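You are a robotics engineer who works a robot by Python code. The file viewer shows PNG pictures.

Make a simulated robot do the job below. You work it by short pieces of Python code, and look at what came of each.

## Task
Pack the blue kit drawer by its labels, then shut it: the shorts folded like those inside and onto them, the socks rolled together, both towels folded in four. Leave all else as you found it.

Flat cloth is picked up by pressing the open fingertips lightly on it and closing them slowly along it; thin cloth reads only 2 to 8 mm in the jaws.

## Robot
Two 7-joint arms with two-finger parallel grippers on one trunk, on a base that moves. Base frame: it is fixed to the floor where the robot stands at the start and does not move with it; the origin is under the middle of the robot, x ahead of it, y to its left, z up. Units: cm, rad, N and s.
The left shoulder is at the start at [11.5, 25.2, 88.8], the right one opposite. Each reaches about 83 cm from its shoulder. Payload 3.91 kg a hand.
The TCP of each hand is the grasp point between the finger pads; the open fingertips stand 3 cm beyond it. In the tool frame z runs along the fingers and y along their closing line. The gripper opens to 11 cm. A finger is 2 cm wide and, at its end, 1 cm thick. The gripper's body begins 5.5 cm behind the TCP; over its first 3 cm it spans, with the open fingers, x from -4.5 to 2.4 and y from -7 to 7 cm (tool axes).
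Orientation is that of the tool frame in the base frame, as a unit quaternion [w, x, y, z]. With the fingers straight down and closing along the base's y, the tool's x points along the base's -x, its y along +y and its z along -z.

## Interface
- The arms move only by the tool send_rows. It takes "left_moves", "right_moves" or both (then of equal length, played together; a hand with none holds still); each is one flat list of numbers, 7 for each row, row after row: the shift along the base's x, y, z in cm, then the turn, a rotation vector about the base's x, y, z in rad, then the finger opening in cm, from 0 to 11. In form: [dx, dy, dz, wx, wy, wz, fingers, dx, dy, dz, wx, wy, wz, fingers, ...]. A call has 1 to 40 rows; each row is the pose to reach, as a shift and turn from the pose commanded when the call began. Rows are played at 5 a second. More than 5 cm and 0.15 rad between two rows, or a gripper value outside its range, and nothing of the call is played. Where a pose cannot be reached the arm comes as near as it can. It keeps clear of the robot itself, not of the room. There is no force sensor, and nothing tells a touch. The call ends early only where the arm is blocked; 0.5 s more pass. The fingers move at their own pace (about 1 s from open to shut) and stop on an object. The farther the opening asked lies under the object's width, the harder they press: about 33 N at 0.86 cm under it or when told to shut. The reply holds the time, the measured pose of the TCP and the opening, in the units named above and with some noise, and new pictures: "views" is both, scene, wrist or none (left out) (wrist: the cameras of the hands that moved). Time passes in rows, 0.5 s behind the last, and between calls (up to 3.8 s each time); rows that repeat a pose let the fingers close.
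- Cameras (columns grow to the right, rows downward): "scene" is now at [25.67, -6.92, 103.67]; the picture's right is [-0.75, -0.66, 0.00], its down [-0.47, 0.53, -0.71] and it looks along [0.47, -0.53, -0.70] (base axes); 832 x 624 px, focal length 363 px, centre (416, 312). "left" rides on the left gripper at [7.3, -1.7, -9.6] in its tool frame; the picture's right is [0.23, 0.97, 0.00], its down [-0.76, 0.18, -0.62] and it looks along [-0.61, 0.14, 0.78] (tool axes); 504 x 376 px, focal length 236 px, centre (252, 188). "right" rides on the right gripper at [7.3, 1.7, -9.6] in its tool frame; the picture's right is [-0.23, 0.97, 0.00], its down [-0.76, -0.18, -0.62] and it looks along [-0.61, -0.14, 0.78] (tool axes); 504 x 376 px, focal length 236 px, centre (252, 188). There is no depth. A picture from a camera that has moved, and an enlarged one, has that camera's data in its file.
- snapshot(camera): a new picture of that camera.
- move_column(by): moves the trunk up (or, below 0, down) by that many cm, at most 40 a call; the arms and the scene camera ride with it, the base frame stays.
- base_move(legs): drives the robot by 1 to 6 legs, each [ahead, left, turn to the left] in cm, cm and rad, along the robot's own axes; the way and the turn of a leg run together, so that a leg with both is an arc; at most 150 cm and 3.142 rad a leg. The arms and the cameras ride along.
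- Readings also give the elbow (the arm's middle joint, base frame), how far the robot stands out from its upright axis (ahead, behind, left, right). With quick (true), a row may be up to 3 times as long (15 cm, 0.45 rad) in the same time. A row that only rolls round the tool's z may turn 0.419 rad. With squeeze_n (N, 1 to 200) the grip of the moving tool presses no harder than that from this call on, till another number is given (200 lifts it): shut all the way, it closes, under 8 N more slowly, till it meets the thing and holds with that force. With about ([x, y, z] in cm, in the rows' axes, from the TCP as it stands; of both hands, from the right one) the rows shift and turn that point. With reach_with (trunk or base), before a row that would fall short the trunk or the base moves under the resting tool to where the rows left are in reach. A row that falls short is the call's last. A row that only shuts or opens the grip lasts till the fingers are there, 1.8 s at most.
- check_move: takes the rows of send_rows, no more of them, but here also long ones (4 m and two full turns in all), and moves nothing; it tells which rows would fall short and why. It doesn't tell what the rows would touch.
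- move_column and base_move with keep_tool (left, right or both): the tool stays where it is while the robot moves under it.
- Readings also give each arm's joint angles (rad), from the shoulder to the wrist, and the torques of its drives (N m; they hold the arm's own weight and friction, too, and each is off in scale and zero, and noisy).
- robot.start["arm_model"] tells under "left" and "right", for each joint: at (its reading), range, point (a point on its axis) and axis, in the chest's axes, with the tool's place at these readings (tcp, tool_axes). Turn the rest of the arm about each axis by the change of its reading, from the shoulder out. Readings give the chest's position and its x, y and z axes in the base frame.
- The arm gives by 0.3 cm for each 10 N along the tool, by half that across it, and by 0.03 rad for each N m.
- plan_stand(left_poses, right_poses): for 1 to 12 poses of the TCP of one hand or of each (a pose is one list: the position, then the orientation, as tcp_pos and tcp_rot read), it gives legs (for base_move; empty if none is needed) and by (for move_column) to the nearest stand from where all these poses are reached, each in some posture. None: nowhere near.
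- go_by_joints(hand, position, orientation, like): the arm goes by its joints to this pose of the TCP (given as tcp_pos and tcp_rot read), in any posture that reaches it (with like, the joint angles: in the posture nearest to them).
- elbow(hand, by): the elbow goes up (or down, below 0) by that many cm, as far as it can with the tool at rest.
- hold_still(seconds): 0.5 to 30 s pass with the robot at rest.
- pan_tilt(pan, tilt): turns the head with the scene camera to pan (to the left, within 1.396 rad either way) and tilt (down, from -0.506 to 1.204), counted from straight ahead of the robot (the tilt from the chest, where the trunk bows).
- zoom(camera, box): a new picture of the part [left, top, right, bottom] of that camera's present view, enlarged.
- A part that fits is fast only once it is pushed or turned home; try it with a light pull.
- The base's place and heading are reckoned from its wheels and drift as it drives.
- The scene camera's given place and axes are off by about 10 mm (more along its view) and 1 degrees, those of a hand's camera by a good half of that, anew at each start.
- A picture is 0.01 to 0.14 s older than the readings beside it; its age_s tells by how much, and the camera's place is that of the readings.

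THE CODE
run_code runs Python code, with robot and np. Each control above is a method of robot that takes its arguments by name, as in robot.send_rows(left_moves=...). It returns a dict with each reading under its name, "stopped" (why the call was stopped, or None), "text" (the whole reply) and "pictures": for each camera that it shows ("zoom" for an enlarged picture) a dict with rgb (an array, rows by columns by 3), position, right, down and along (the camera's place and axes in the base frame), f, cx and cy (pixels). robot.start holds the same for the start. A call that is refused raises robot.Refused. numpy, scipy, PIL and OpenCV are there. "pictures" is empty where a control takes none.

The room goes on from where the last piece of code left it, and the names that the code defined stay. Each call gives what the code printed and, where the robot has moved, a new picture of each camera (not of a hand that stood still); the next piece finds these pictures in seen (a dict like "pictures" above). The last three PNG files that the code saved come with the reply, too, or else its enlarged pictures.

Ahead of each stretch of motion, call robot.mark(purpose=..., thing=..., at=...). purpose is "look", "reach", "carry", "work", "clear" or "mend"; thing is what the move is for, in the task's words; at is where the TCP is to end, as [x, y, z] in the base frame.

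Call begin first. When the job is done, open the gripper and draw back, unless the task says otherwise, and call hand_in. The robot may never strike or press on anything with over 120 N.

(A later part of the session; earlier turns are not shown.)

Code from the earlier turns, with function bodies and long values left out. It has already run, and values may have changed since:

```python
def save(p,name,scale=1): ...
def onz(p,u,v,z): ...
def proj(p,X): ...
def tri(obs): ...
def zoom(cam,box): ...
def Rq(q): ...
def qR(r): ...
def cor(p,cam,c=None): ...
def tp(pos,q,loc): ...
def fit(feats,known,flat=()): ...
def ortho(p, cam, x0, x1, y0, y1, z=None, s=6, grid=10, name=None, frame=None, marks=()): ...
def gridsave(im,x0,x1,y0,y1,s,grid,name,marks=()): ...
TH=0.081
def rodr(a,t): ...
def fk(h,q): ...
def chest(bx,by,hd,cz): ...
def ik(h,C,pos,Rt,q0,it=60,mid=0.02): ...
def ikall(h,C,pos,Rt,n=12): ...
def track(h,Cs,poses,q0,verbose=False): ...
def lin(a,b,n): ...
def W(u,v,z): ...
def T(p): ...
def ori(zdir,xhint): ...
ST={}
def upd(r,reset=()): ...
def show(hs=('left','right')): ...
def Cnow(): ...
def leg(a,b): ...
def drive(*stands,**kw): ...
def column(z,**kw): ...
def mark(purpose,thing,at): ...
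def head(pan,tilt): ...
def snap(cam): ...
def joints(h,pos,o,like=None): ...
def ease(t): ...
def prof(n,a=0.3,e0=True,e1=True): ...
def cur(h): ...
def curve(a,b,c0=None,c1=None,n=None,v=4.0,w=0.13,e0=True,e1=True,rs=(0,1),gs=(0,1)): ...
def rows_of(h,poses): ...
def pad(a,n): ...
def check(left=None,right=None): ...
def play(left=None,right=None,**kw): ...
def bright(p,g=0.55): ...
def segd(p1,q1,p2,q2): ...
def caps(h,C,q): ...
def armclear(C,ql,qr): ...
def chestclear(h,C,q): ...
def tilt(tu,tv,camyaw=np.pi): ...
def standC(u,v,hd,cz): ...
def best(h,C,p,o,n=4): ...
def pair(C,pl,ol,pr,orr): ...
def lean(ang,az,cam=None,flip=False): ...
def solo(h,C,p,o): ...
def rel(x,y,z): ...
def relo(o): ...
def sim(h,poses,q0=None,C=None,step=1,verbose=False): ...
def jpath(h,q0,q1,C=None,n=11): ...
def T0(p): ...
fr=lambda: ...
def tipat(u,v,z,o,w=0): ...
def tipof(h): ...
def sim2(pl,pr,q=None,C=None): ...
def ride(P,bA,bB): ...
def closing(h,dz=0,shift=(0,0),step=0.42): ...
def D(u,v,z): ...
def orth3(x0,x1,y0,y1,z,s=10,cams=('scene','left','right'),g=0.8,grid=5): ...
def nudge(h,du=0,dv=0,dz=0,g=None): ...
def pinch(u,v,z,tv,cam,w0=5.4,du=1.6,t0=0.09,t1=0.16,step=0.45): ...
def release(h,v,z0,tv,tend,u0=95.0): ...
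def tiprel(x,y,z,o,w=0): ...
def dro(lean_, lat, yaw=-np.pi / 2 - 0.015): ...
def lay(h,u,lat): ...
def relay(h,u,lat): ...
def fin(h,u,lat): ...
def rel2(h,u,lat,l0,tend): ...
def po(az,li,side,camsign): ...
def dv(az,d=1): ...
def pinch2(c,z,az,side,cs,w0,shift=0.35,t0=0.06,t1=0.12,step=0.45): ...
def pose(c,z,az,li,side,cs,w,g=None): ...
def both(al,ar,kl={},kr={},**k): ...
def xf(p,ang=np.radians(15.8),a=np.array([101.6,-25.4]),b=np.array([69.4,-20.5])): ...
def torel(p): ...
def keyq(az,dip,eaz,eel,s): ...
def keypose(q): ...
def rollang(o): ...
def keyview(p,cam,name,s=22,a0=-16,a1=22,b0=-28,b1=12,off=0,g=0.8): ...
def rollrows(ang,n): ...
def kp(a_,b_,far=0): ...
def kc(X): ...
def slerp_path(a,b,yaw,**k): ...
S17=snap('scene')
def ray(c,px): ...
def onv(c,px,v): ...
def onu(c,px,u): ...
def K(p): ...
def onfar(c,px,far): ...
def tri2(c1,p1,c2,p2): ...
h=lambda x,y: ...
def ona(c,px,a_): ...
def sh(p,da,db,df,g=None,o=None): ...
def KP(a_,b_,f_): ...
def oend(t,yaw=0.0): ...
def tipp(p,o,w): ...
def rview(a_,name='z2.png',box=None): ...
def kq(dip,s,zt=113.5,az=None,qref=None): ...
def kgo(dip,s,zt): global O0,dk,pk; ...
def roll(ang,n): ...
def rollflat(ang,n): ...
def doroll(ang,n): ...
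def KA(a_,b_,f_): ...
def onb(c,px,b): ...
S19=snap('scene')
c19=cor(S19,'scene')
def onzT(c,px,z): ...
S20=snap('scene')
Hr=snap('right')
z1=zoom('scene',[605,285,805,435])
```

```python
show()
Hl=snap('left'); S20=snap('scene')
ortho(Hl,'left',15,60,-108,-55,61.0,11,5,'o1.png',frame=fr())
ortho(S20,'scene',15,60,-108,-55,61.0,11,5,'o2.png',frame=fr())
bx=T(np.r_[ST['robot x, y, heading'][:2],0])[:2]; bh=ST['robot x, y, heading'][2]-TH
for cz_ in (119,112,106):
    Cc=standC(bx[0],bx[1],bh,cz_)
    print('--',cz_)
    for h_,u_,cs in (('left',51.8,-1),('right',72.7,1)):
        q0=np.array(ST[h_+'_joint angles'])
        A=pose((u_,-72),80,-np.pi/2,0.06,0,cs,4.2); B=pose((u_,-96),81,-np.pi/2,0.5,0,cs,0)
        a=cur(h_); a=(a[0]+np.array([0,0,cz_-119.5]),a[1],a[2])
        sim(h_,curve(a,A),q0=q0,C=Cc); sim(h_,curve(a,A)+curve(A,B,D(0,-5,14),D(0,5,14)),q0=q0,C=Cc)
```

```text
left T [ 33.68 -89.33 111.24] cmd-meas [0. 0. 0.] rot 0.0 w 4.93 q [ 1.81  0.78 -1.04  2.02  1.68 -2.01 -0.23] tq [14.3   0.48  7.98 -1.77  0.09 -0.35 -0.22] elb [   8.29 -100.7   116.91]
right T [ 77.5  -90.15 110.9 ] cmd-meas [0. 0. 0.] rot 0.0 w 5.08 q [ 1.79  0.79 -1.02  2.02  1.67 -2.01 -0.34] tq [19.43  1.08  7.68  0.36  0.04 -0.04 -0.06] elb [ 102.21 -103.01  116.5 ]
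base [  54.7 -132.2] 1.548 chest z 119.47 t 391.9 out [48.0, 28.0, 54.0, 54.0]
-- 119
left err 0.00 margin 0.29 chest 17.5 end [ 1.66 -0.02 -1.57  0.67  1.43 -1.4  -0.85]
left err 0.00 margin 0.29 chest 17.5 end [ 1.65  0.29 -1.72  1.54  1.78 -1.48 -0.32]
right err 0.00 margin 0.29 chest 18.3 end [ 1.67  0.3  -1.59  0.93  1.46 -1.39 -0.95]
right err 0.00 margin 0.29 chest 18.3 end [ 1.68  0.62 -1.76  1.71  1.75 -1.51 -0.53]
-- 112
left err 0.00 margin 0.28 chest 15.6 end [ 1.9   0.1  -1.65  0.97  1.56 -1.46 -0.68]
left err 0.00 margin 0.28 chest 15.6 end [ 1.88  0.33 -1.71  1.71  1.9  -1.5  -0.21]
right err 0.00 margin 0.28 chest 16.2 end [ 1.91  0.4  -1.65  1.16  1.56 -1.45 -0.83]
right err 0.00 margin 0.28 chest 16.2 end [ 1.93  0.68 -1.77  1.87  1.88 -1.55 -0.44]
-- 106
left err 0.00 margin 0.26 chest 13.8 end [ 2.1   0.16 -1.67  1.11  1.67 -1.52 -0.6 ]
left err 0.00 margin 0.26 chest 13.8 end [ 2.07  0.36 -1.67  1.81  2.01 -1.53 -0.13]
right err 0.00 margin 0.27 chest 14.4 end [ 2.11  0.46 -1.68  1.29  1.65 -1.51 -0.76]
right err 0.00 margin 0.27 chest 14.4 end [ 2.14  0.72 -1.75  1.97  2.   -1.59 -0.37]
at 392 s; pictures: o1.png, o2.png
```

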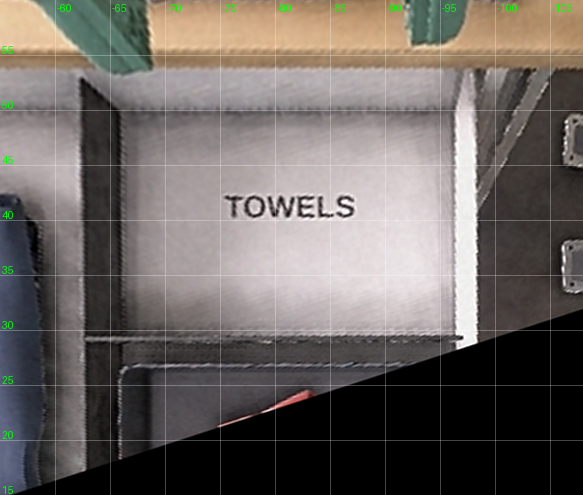

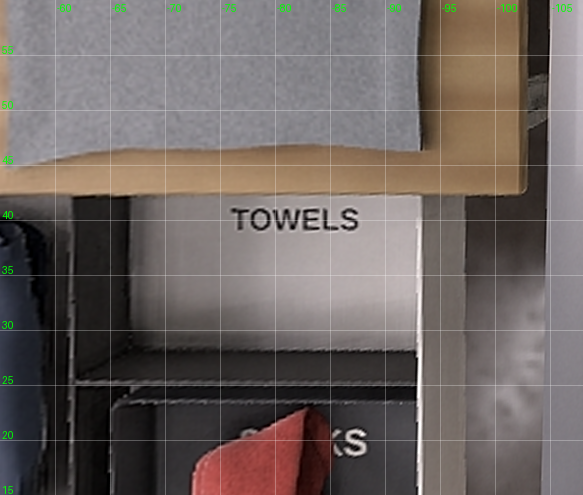

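```python
for cz_ in (113,110,107):
    Cc=standC(bx[0],bx[1],bh,cz_); print('--',cz_)
    q0=np.array(ST['left_joint angles']); a=cur('left'); a=(a[0]+np.array([0,0,cz_-119.5]),a[1],a[2])
    for v_,li in ((-72,-0.3),(-72,0.3),(-90,-0.3),(-90,0.3)):
        A=pose((38,v_),62,-np.pi/2,li,0,-1,0)
        print(v_,li,end=' '); sim('left',curve(a,A),q0=q0,C=Cc)
```

```text
-- 113
-72 -0.3 left err 0.00 margin 0.28 chest 15.8 end [ 1.41  0.46 -1.47  1.23  0.84 -1.05 -0.61]
-72 0.3 left err 3.01 margin 0.25 chest 15.9 end [ 1.55  0.06 -1.53  0.33  1.48 -1.42 -1.27]
-90 -0.3 left err 0.00 margin 0.28 chest 15.3 end [ 1.23  0.72 -1.57  1.92  0.52 -1.25 -0.16]
-90 0.3 left err 0.00 margin 0.28 chest 15.5 end [ 1.45  0.56 -1.63  1.47  1.37 -1.35 -0.61]
-- 110
-72 -0.3 left err 0.00 margin 0.27 chest 14.8 end [ 1.49  0.51 -1.49  1.36  0.86 -1.11 -0.56]
-72 0.3 left err 1.32 margin 0.27 chest 15.0 end [ 1.63  0.06 -1.53  0.36  1.5  -1.47 -1.25]
-90 -0.3 left err 0.00 margin 0.26 chest 14.3 end [ 1.34  0.76 -1.61  2.02  0.56 -1.3  -0.12]
-90 0.3 left err 0.00 margin 0.27 chest 14.5 end [ 1.55  0.6  -1.65  1.58  1.4  -1.37 -0.55]
-- 107
-72 -0.3 left err 0.00 margin 0.27 chest 13.9 end [ 1.59  0.56 -1.52  1.47  0.9  -1.16 -0.51]
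-72 0.3 left err 0.00 margin 0.26 chest 14.1 end [ 1.72  0.15 -1.58  0.54  1.56 -1.5  -1.16]
-90 -0.3 left err 0.00 margin 0.23 chest 13.3 end [ 1.46  0.79 -1.64  2.12  0.61 -1.35 -0.07]
-90 0.3 left err 0.00 margin 0.26 chest 13.6 end [ 1.65  0.64 -1.68  1.68  1.44 -1.39 -0.49]
at 392 s; pictures: none, as the robot has not moved
```

```python
AZ=-np.pi/2
mark('reach','grey towel',W(62,-72.3,83))
column(110.3)
hL=pose((51.8,-72.2),83.6,AZ,0.06,0,-1,4.2); hR=pose((72.7,-72.0),83.4,AZ,0.06,0,1,4.2)
PL=curve(cur('left'),hL,D(6,6,0),D(0,-1,7),n=12); PR=curve(cur('right'),hR,D(0,6,0),D(0,-1,7),n=12)
sim2(PL,PR); r_=check(left=PL,right=PR); print(r_)
if 'every row' in r_:
    play(left=PL,right=PR); show()
    orth3(42,84,-104,-64,80.2,s=14,cams=('scene','left','right'),g=0.9,grid=2)
```

```text
left err 0.00 margin 0.27 chest 14.0 end [ 2.1   0.14 -1.67  1.08  1.66 -1.51 -0.61]
right err 0.00 margin 0.26 chest 14.5 end [ 2.1   0.45 -1.68  1.27  1.64 -1.51 -0.78]
  arms clear 8.9 rows 12
every row is in reach
left T [ 51.77 -71.98  86.64] cmd-meas [ 0.04 -0.03  0.11] rot 0.005 w 4.22 q [ 2.02  0.14 -1.54  1.08  1.53 -1.59 -0.61] tq [20.   -0.04  8.02 -0.53  0.21 -0.39 -0.17] elb [ 28.46 -90.9  106.39]
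right T [ 72.67 -71.87  86.44] cmd-meas [0.02 0.05 0.11] rot 0.01 w 4.28 q [ 2.    0.46 -1.52  1.27  1.52 -1.6  -0.77] tq [26.22  0.93  8.19  1.24  0.05 -0.06 -0.03] elb [ 92.37 -94.49 106.2 ]
base [  54.7 -132.2] 1.548 chest z 110.05 t 396.7 out [67.0, 30.0, 34.0, 44.0]
at 397 s; pictures: scene, right, left, o1.png, o2.png, o3.png
```

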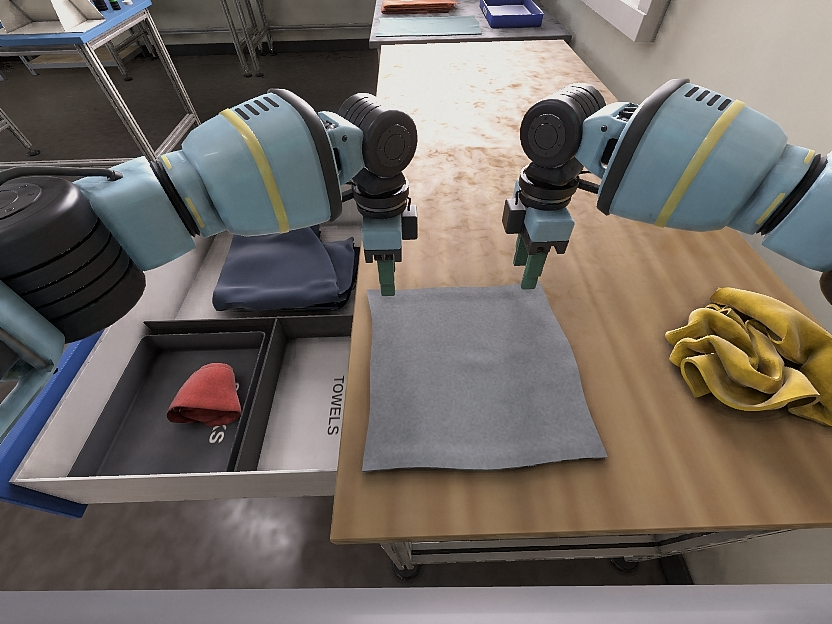

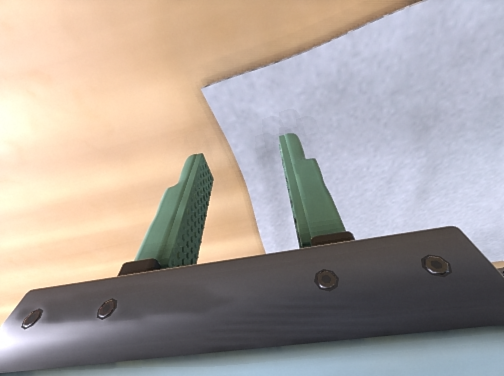

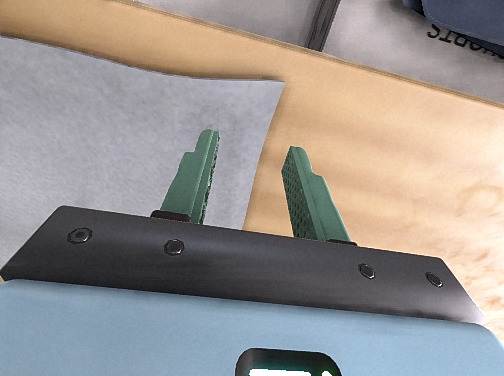

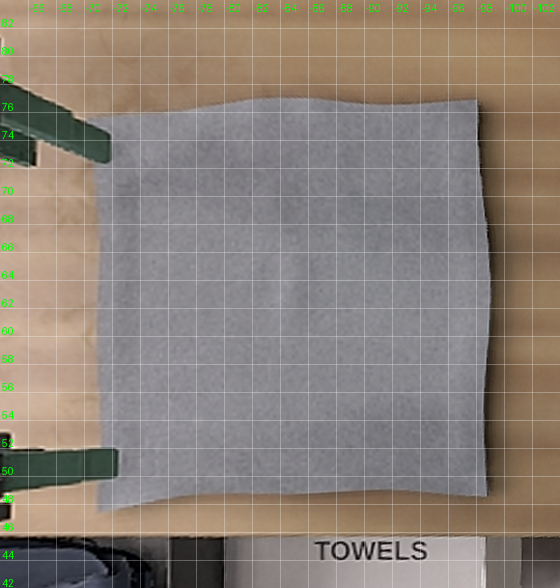

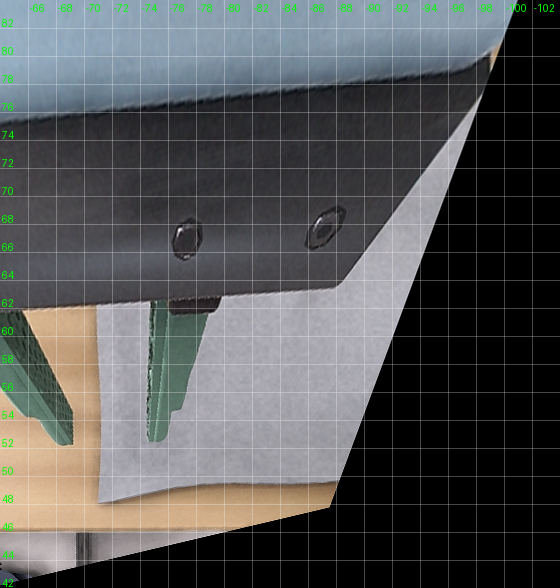

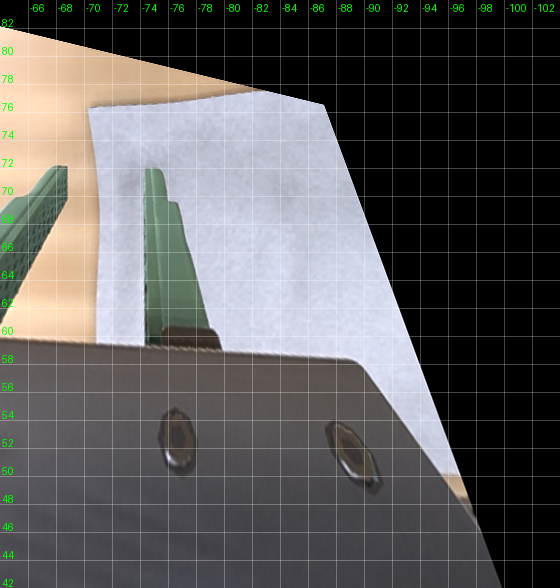

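```python
cL=(51.8,-72.5); cR=(72.7,-72.2); zL=80.1; zR=79.7
gL=pose(cL,zL,AZ,0.06,0,-1,4.2); gR=pose(cR,zR,AZ,0.06,0,1,4.2)
PL=curve(cur('left'),gL,n=4); PR=curve(cur('right'),gR,n=4)
mark('reach','grey towel',gL[0])
play(left=PL,right=PR); show()
```

```text
left T [ 51.73 -72.25  83.54] cmd-meas [ 0.07 -0.06 -0.29] rot 0.007 w 4.18 q [ 1.97  0.14 -1.55  1.07  1.5  -1.55 -0.61] tq [15.6  -1.17  5.84 -1.77  0.19 -0.12 -0.24] elb [ 28.43 -91.12 104.59]
right T [ 72.64 -72.02  82.96] cmd-meas [ 0.06  0.01 -0.11] rot 0.012 w 4.28 q [ 1.95  0.45 -1.53  1.26  1.48 -1.54 -0.78] tq [23.27 -0.33  7.01  1.    0.08 -0.1  -0.11] elb [ 92.25 -94.66 104.3 ]
base [  54.7 -132.2] 1.548 chest z 110.07 t 398.0 out [67.0, 31.0, 34.0, 44.0]
at 398 s; pictures: scene, right, left
```

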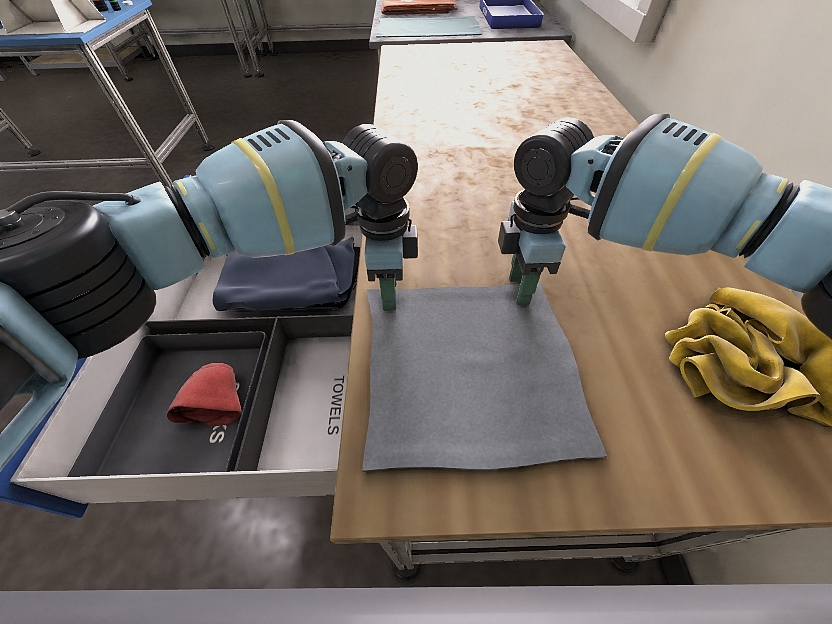

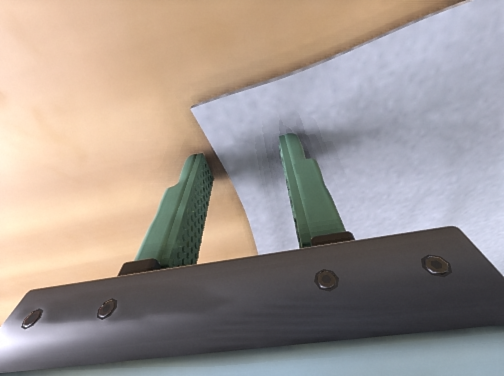

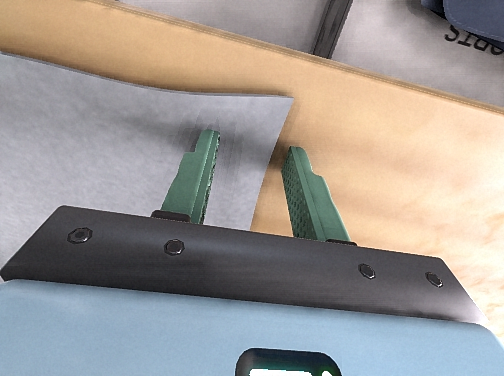

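```python
PL=pinch2(cL,80.15,AZ,0,-1,4.2); PR=pinch2(cR,79.62,AZ,0,1,4.2)
play(left=PL,right=PR); show()
for h_,nm in (('left','z1.png'),('right','z2.png')):
    Z=zoom(h_,[150,60,350,210]); save(Z,nm,2)
print(tipof('left'),tipof('right'))
```

```text
left T [ 51.75 -73.45  83.56] cmd-meas [ 0.07 -0.16 -0.32] rot 0.009 w 0.61 q [ 1.96  0.15 -1.53  1.09  1.53 -1.58 -0.61] tq [14.98 -1.42  5.89 -0.87  0.58 -0.72 -0.25] elb [ 28.12 -91.17 104.29]
right T [ 72.61 -73.25  83.  ] cmd-meas [ 0.09 -0.06 -0.29] rot 0.011 w 0.63 q [ 1.96  0.46 -1.54  1.27  1.53 -1.57 -0.78] tq [21.6   0.39  6.06  1.29  0.23 -0.19 -0.04] elb [ 92.35 -94.66 104.5 ]
base [  54.7 -132.2] 1.548 chest z 109.99 t 400.1 out [67.0, 31.0, 34.0, 44.0]
[ 51.76 -73.78  80.58] [ 72.61 -73.57  80.02]
at 400 s; pictures: scene, right, left, z1.png, z2.png
```

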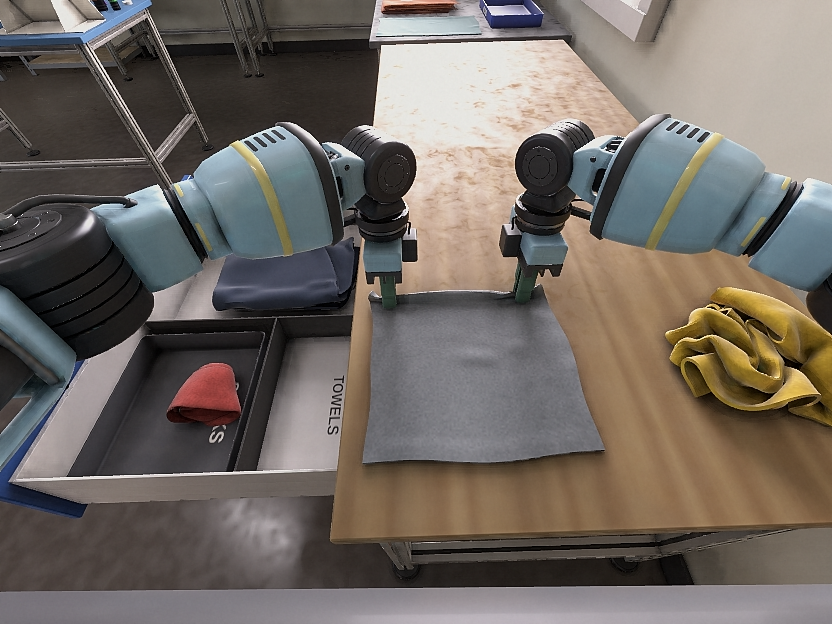

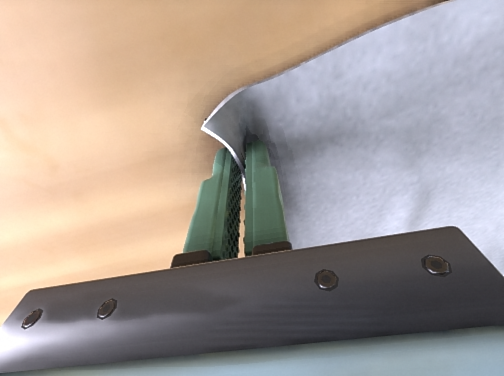

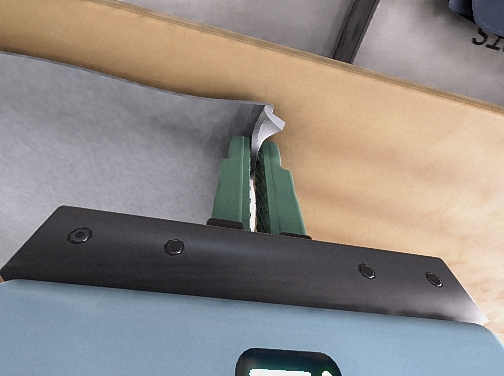

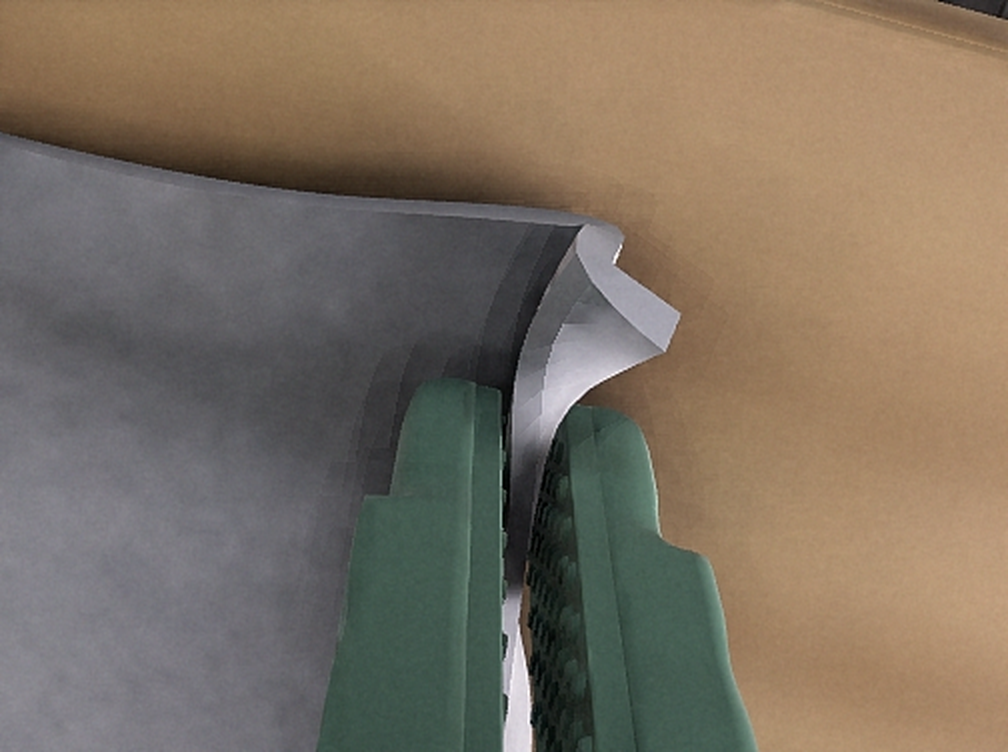

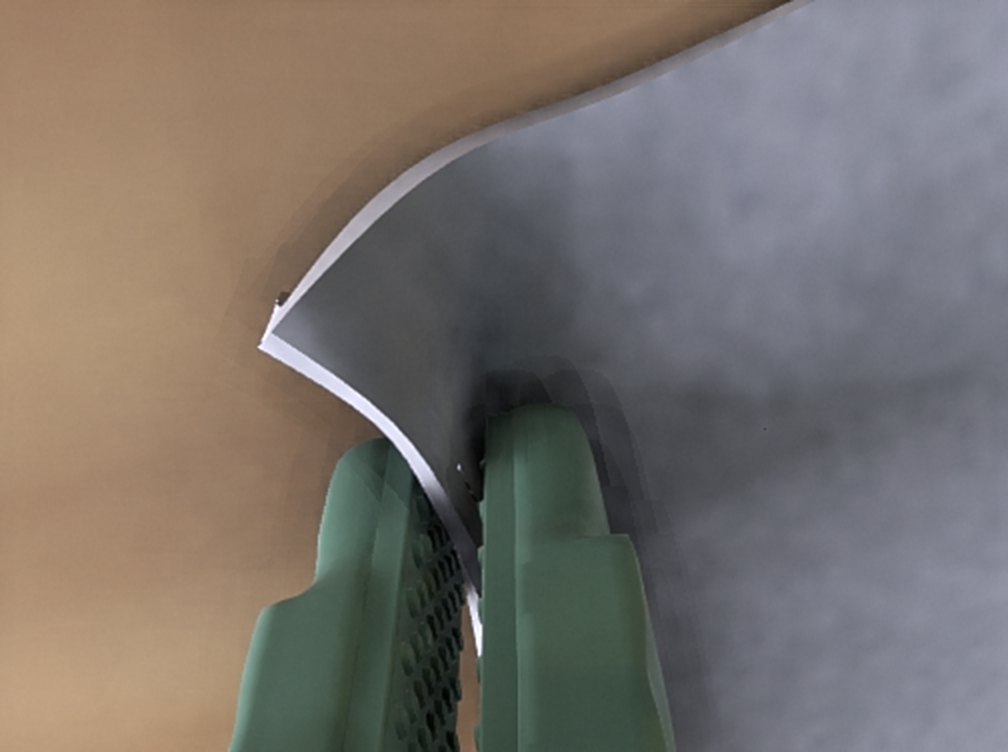

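```python
S20=snap('scene'); c20=cor(S20,'scene')
def onT(c,px,z=80.3):
    o_,d=ray(c,px); t=(z-o_[2])/d[2]; return T(o_+t*d)[:2].round(1)
print([onT(c20,px).tolist() for px in ((363,463),(400,460),(480,462),(560,455),(604,450))])
from scipy.interpolate import CubicSpline
def arc(pts,n,e0=True,e1=True):
    pts=np.array(pts,float); s=np.r_[0,np.cumsum(np.linalg.norm(np.diff(pts[:,:2],axis=0),axis=1))]; s/=s[-1]
    f=CubicSpline(s,pts,bc_type='natural'); return [(t,f(t)) for t in prof(n,0.25,e0,e1)]
# columns: travel, height, lean
A=[(0,0,0.12),(0.9,2.3,0.1),(2.9,4.9,0.06),(5.4,7.3,0),(8.4,9.0,-0.07),(11.4,9.2,-0.14),(14.4,8.1,-0.2),(17.3,5.9,-0.25),(19.4,3.4,-0.28),(20.2,1.4,-0.28)]
PL=[];PR=[]
for t,(d,hh,li) in arc(A,18):
    PL.append(pose((51.78+0.75*t,-73.75-d),80.3+hh,AZ,li,0,-1,0,0)); PR.append(pose((72.65+1.0*t,-73.55-d),79.85+hh,AZ,li,0,1,0,0))
sim2(PL,PR); r_=check(left=PL,right=PR); print(r_)
if 'every row' in r_:
    mark('work','grey towel',PL[-1][0])
    play(left=PL,right=PR); show()
    orth3(42,84,-104,-74,80.6,s=16,cams=('scene','left','right'),g=0.9,grid=2)
```

```text
[[48.6, -98.0], [52.9, -97.8], [62.1, -98.3], [71.4, -97.8], [76.6, -97.4]]
left err 0.00 margin 0.30 chest 8.1 end [ 2.15  0.28 -1.82  2.21  1.21 -1.47  0.43]
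right err 0.00 margin 0.05 chest 8.9 end [ 1.99  0.89 -1.72  2.46  1.06 -1.48  0.02]
  arms clear 8.9 rows 18
every row is in reach
left T [ 52.48 -94.79  84.71] cmd-meas [0.05 0.01 0.01] rot 0.002 w 0.48 q [ 1.99  0.31 -1.69  2.22  1.14 -1.62  0.37] tq [13.95  0.43  7.61 -1.01  0.08 -0.87 -0.16] elb [ 22.86 -91.66 105.1 ]
right T [ 73.59 -94.68  84.18] cmd-meas [0.05 0.11 0.09] rot 0.003 w 0.42 q [ 1.9   0.89 -1.62  2.47  1.04 -1.53 -0.  ] tq [15.45  3.07  6.58  1.53 -0.25 -0.41 -0.02] elb [ 104.29 -103.18  104.09]
base [  54.7 -132.2] 1.548 chest z 110.04 t 404.0 out [46.0, 30.0, 39.0, 56.0]
at 404 s; pictures: scene, right, left, o1.png, o2.png, o3.png
```

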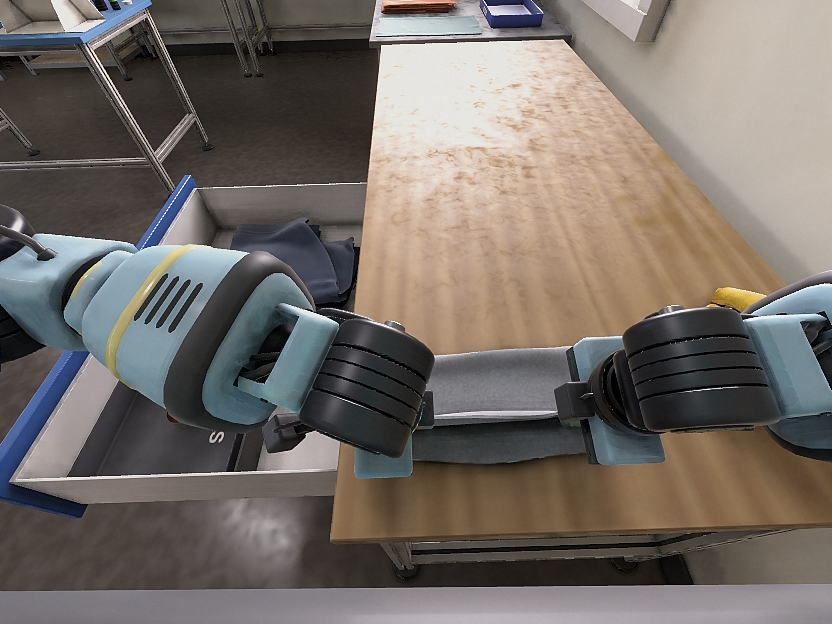

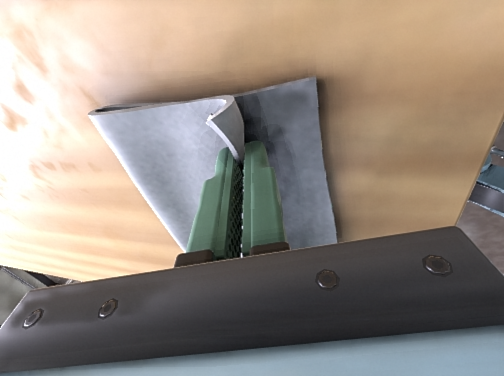

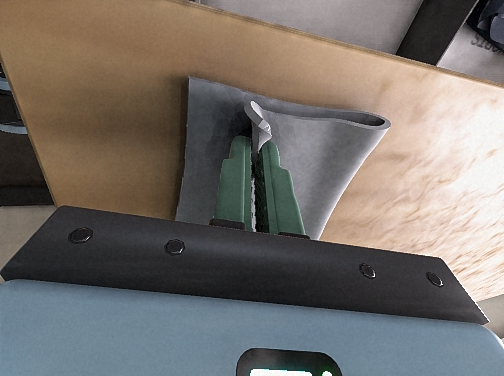

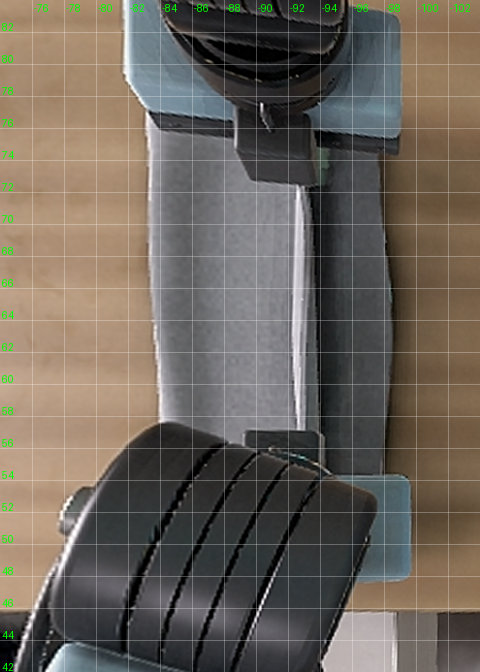

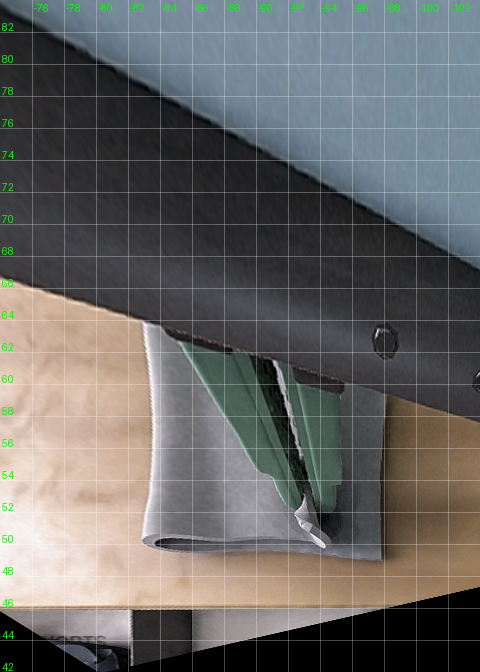

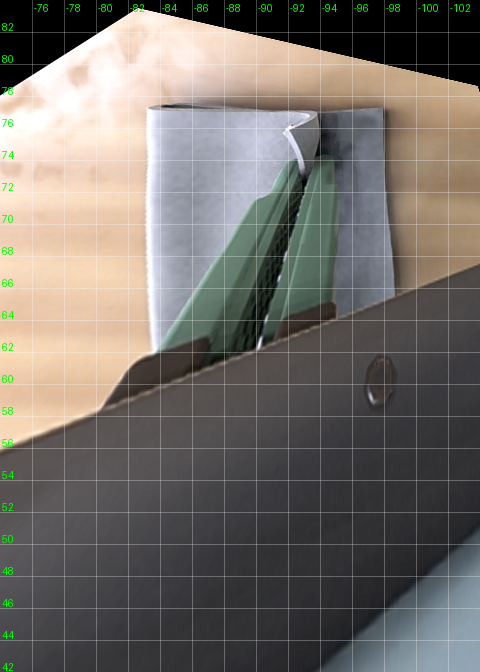

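```python
seq=[(0.35,0.0,-0.26,1.25),(0.6,1.7,-0.2,1.3),(1.3,2.4,-0.13,1.3),(2.2,2.4,-0.06,1.3),(3.2,2.4,0,1.3),(4.2,2.4,0.03,1.35),(5.0,2.4,0.05,1.9),(5.2,2.6,0.06,3.8)]
PL=[];PR=[]
for d,w_,li,hh in seq:
    wc=max(w_,0.45)
    PL.append(pose((52.45,-93.95+0.22-d-wc/2),80.35+hh,AZ,li,0,-1,wc,w_)); PR.append(pose((73.7,-93.75+0.22-d-wc/2),79.85+hh,AZ,li,0,1,wc,w_))
# left: on toward the grey towel's left end; right: up and over the yellow towel
oR2=ori([0,0,-1],list(D(*dv(0.0),0)))
upL=pose((44,-92),92,AZ+0.6,0.05,0,-1,4.5); upR=pose((84,-90),99,AZ,0.06,0,1,5)
PL+=curve(PL[-1],upL,D(0,0,5),D(2,0,-2),n=7,e0=False); PR+=curve(PR[-1],upR,D(0,0,6),D(-3,-2,-3),n=7,e0=False)
sim2(PL,PR); r_=check(left=PL,right=PR); print(r_)
if 'every row' in r_:
    mark('clear','grey towel',PL[-1][0])
    play(left=PL,right=PR); show()
    orth3(42,84,-104,-78,81.0,s=16,cams=('scene','left','right'),g=0.9,grid=2)
```

```text
left err 0.00 margin 0.30 chest 7.4 end [ 2.29  0.63 -1.62  2.13  1.78 -1.52  0.54]
right err 0.00 margin 0.05 chest 8.2 end [ 2.46  1.05 -1.62  2.03  1.9  -1.76 -0.58]
  arms clear 9.3 rows 15
every row is in reach
left T [ 43.87 -91.8   95.08] cmd-meas [ 0.06 -0.07  0.05] rot 0.004 w 4.54 q [ 2.1   0.62 -1.4   2.13  1.7  -1.68  0.57] tq [14.95 -0.39  8.33 -1.87  0.17 -0.31 -0.15] elb [ 13.05 -95.07 109.5 ]
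right T [ 83.99 -89.85 102.1 ] cmd-meas [0.01 0.03 0.07] rot 0.002 w 4.96 q [ 2.22  1.04 -1.33  2.04  1.84 -1.88 -0.54] tq [17.79 -1.97  8.35 -0.55  0.15 -0.12 -0.03] elb [ 107.43 -106.73  112.11]
base [  54.7 -132.2] 1.548 chest z 110.09 t 407.8 out [49.0, 30.0, 49.0, 59.0]
at 408 s; pictures: scene, right, left, o1.png, o2.png, o3.png
```

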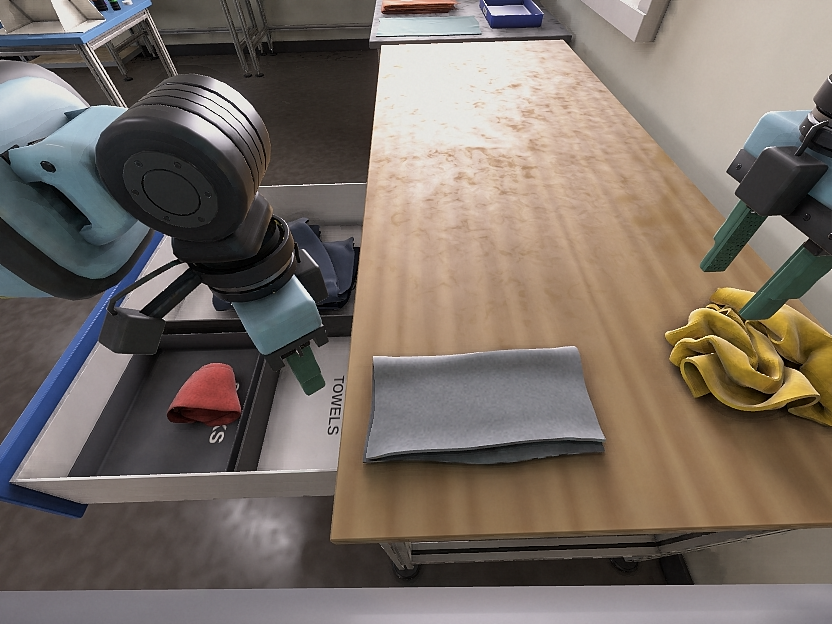

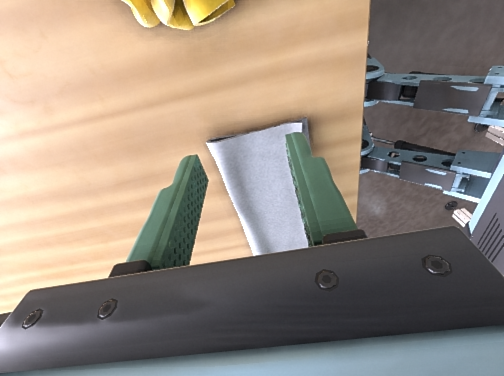

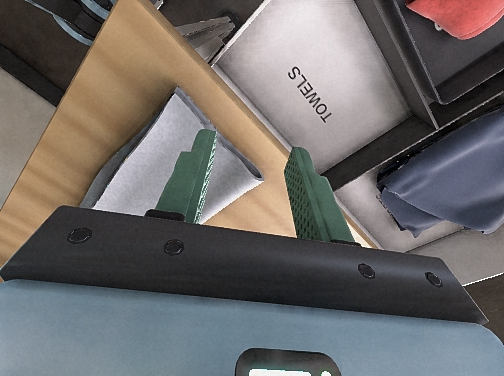

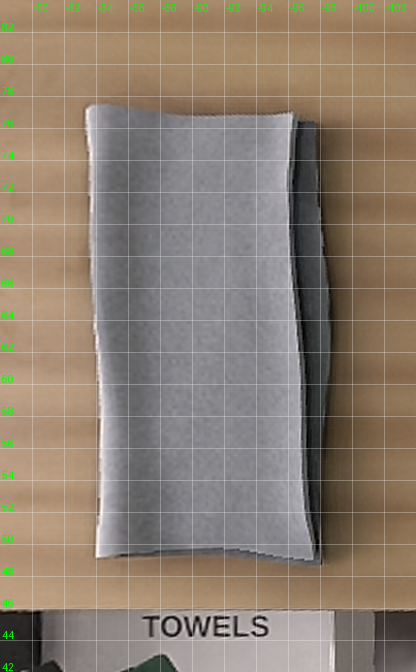

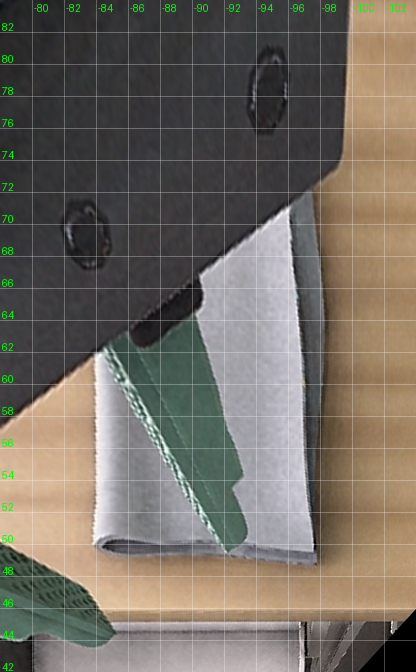

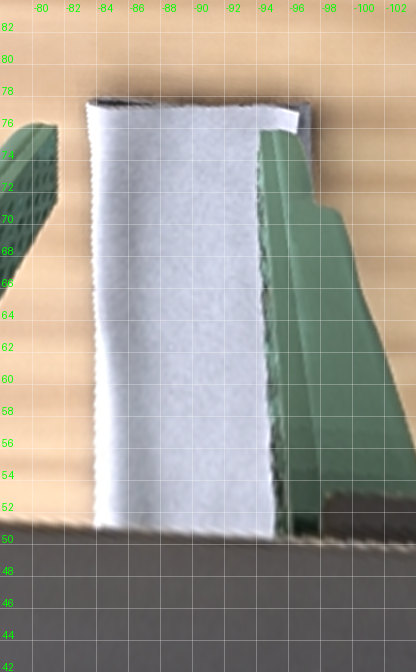

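```python
cL=(51.05,-90.5)
gL=pose(cL,80.15,0,0.12,0.0,-1,4.6)
PL=curve(cur('left'),gL,D(3,1,-1),D(0,0,7),v=3)+[gL]
Pp=pinch2(cL,80.15,0,0.0,-1,4.6,t0=0.12,t1=0.15)
sim('left',PL+Pp); r_=check(left=PL+Pp); print(r_)
if 'every row' in r_:
    mark('reach','grey towel',gL[0])
    play(left=PL); show(('left',))
    Z=zoom('left',[130,40,390,235]); save(Z,'z1.png',2)
```

```text
left err 0.00 margin 0.40 chest 12.9 end [ 1.96  0.44 -1.64  1.99  1.4  -1.36  1.59]
every row is in reach
left T [ 50.67 -90.43  83.65] cmd-meas [ 0.03 -0.07 -0.19] rot 0.003 w 4.54 q [ 1.89  0.47 -1.55  2.01  1.37 -1.47  1.57] tq [12.86 -0.45  6.07 -0.16  0.38 -0.34 -0.04] elb [ 17.69 -93.52 102.59]
base [  54.7 -132.2] 1.548 chest z 110.05 t 410.2 out [49.0, 30.0, 44.0, 59.0]
at 410 s; pictures: scene, left, z1.png
```

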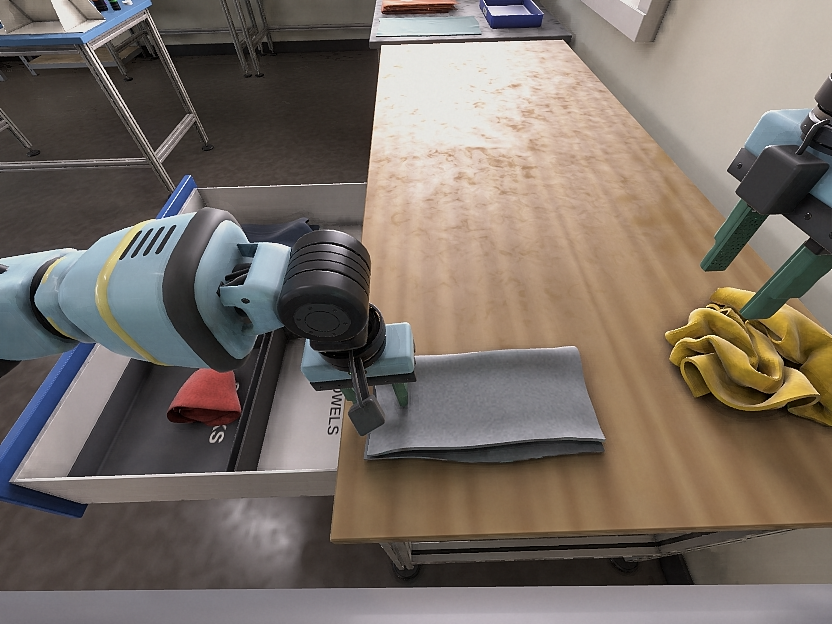

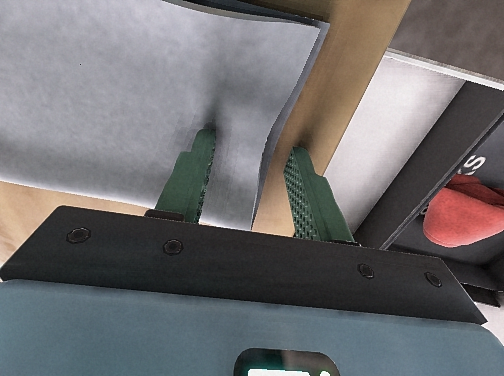

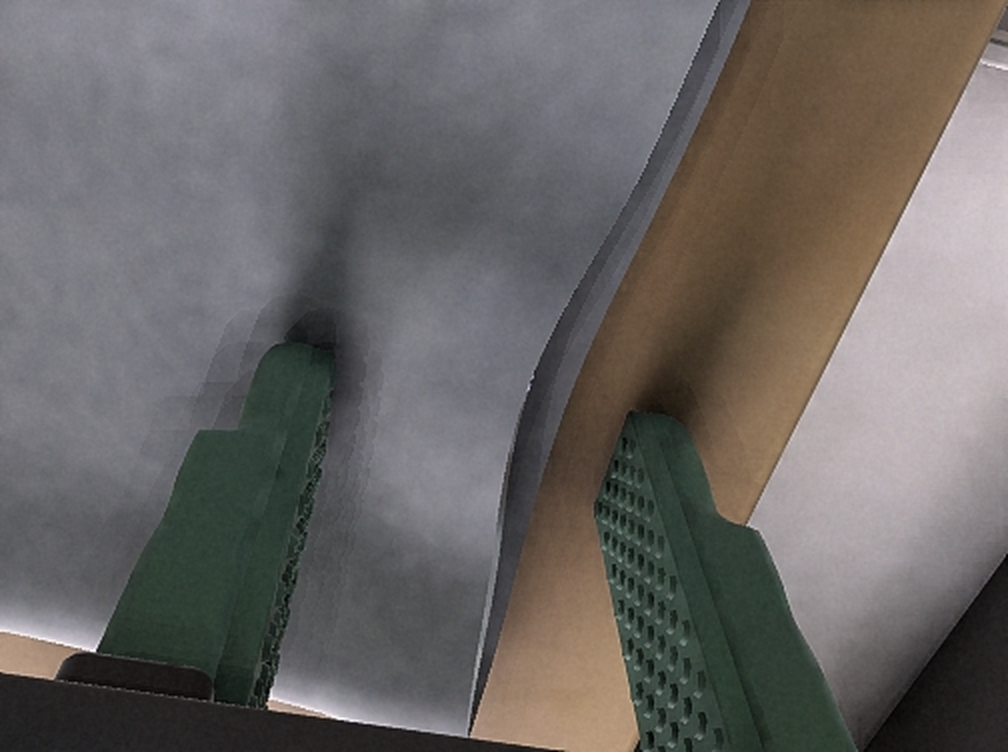

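```python
Pp=pinch2(cL,80.03,0,0.0,-1,4.6,t0=0.12,t1=0.15)
play(left=Pp); show(('left',)); print(tipof('left'))
Z=zoom('left',[130,40,390,235]); save(Z,'z1.png',2)
orth3(42,84,-104,-78,81.0,s=16,cams=('scene',),g=0.9,grid=2)
```

```text
left T [ 52.04 -90.44  83.62] cmd-meas [ 0.17 -0.05 -0.49] rot 0.008 w 0.82 q [ 1.88  0.44 -1.54  2.    1.36 -1.45  1.58] tq [10.66 -1.93  4.09 -1.1  -0.02  0.22 -0.29] elb [ 18.5  -93.39 102.2 ]
base [  54.7 -132.2] 1.548 chest z 110.03 t 412.5 out [49.0, 31.0, 43.0, 59.0]
[ 52.5  -90.42  80.65]
at 413 s; pictures: scene, left, z1.png, o1.png
```

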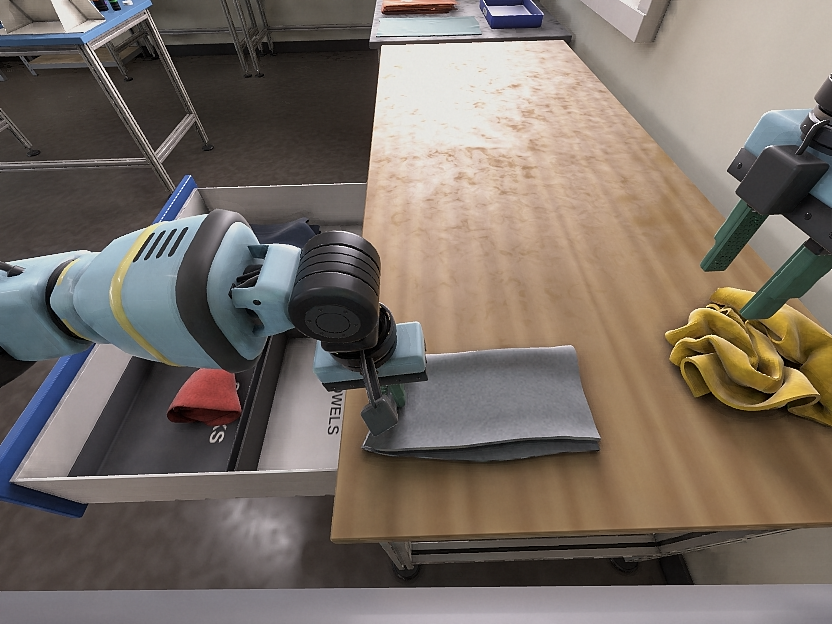

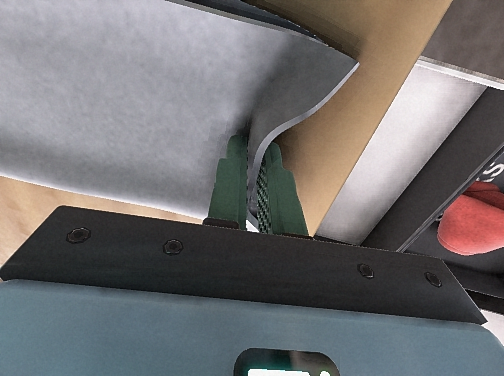

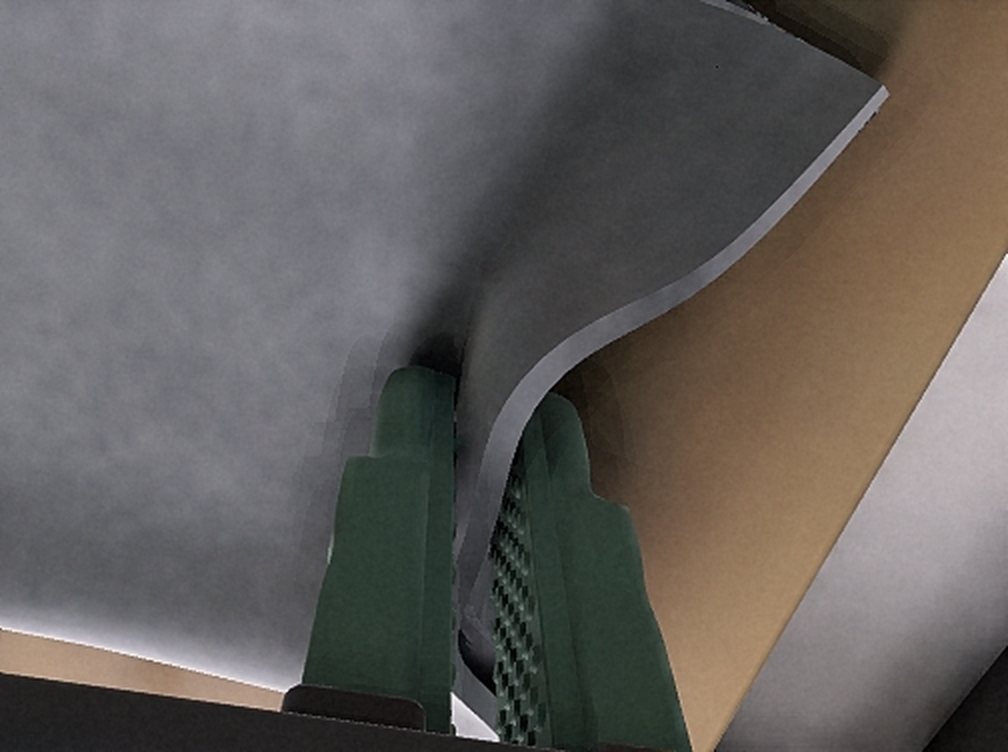

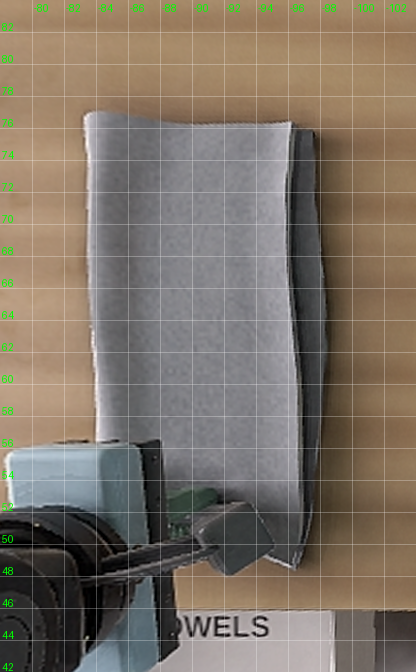

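```python
ortho(S17,'scene',100,170,-420,-220,0.0,4,10,'o1.png',frame=fr())
ortho(S17,'scene',95,130,-112,-50,80.0,10,5,'o2.png',frame=fr())
save(S17,'z1.png',1)
```

```text
at 413 s; pictures: o1.png, o2.png, z1.png
```

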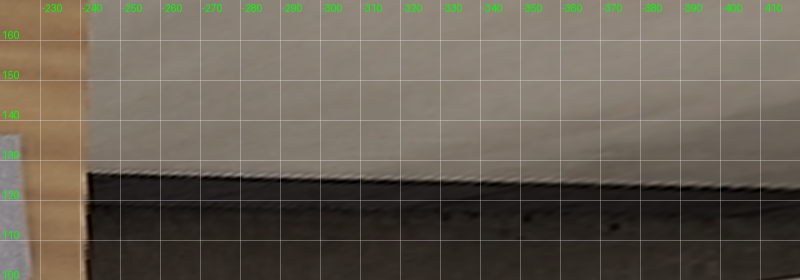

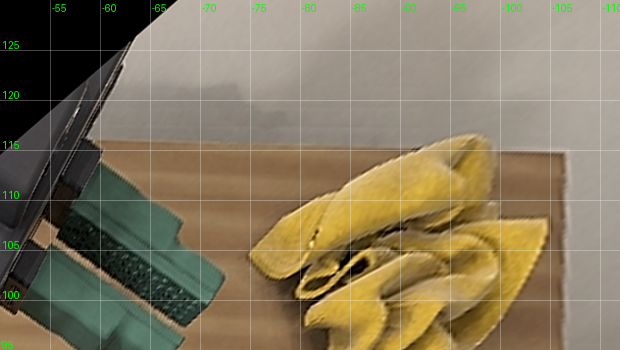

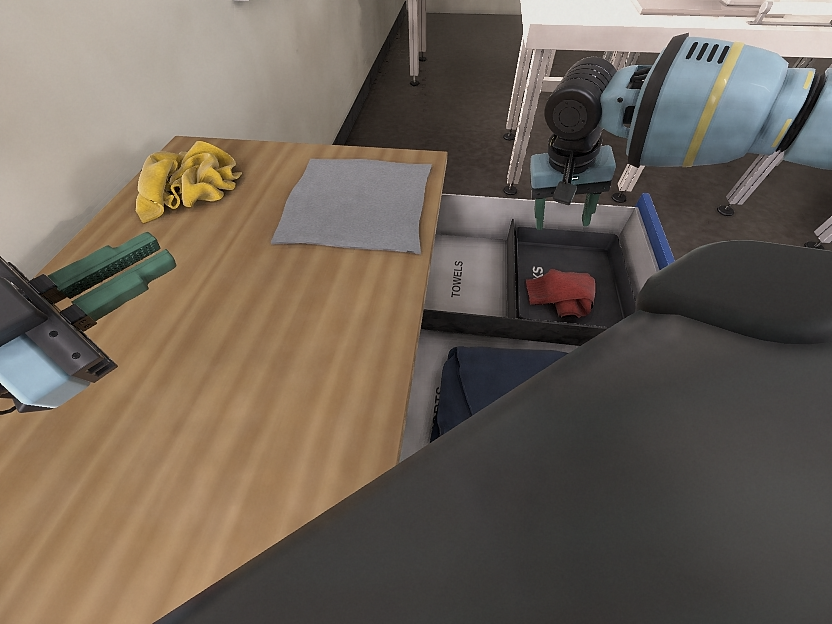

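```python
A=[(0,0,0.15),(0.9,2.4,0.14),(2.9,5.1,0.12),(5.5,7.6,0.09),(8.6,9.4,0.05),(11.8,9.7,0.0),(15.0,8.7,-0.06),(18.0,6.6,-0.12),(20.2,4.2,-0.17),(21.0,2.4,-0.2)]
PL=[pose((52.55+d,-90.45+0.45*t),80.35+hh,0,li,0,-1,0,0) for t,(d,hh,li) in arc(A,18)]
gR=pose((96,-85),101,AZ,0.0,0,1,5)
PR=curve(cur('right'),gR,n=8)
sim2(PL,PR); r_=check(left=PL,right=PR); print(r_)
if 'every row' in r_:
    mark('work','grey towel',PL[-1][0])
    play(left=PL,right=PR); show()
    orth3(56,84,-104,-78,81.0,s=20,cams=('scene','left'),g=0.9,grid=2)
    Z=snap('left'); save(Z,'z1.png',2)
```

```text
left err 6.15 margin 0.00 chest 10.2 end [ 2.05 -0.4  -1.68  0.97  1.56 -1.67  1.46]
right err 0.00 margin 0.18 chest 17.7 end [ 2.48  1.17 -1.63  1.75  1.77 -1.83 -1.  ]
  arms clear 10.4 rows 18
left hand would fall short: row 14, 15, 16, 17, 18 (row 14: the arm would meet the robot's body; short by 1.3 cm and 0.017 rad; no clear posture reaches the last pose from here; it does with the base -7.1 cm ahead and -7.1 to the left; it does with the tool turned by [0.017, -0.262, 0.0] rad about the base axes; with reach_with the robot looks for a place from which the rows are in reach)
at 413 s; pictures: scene
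```

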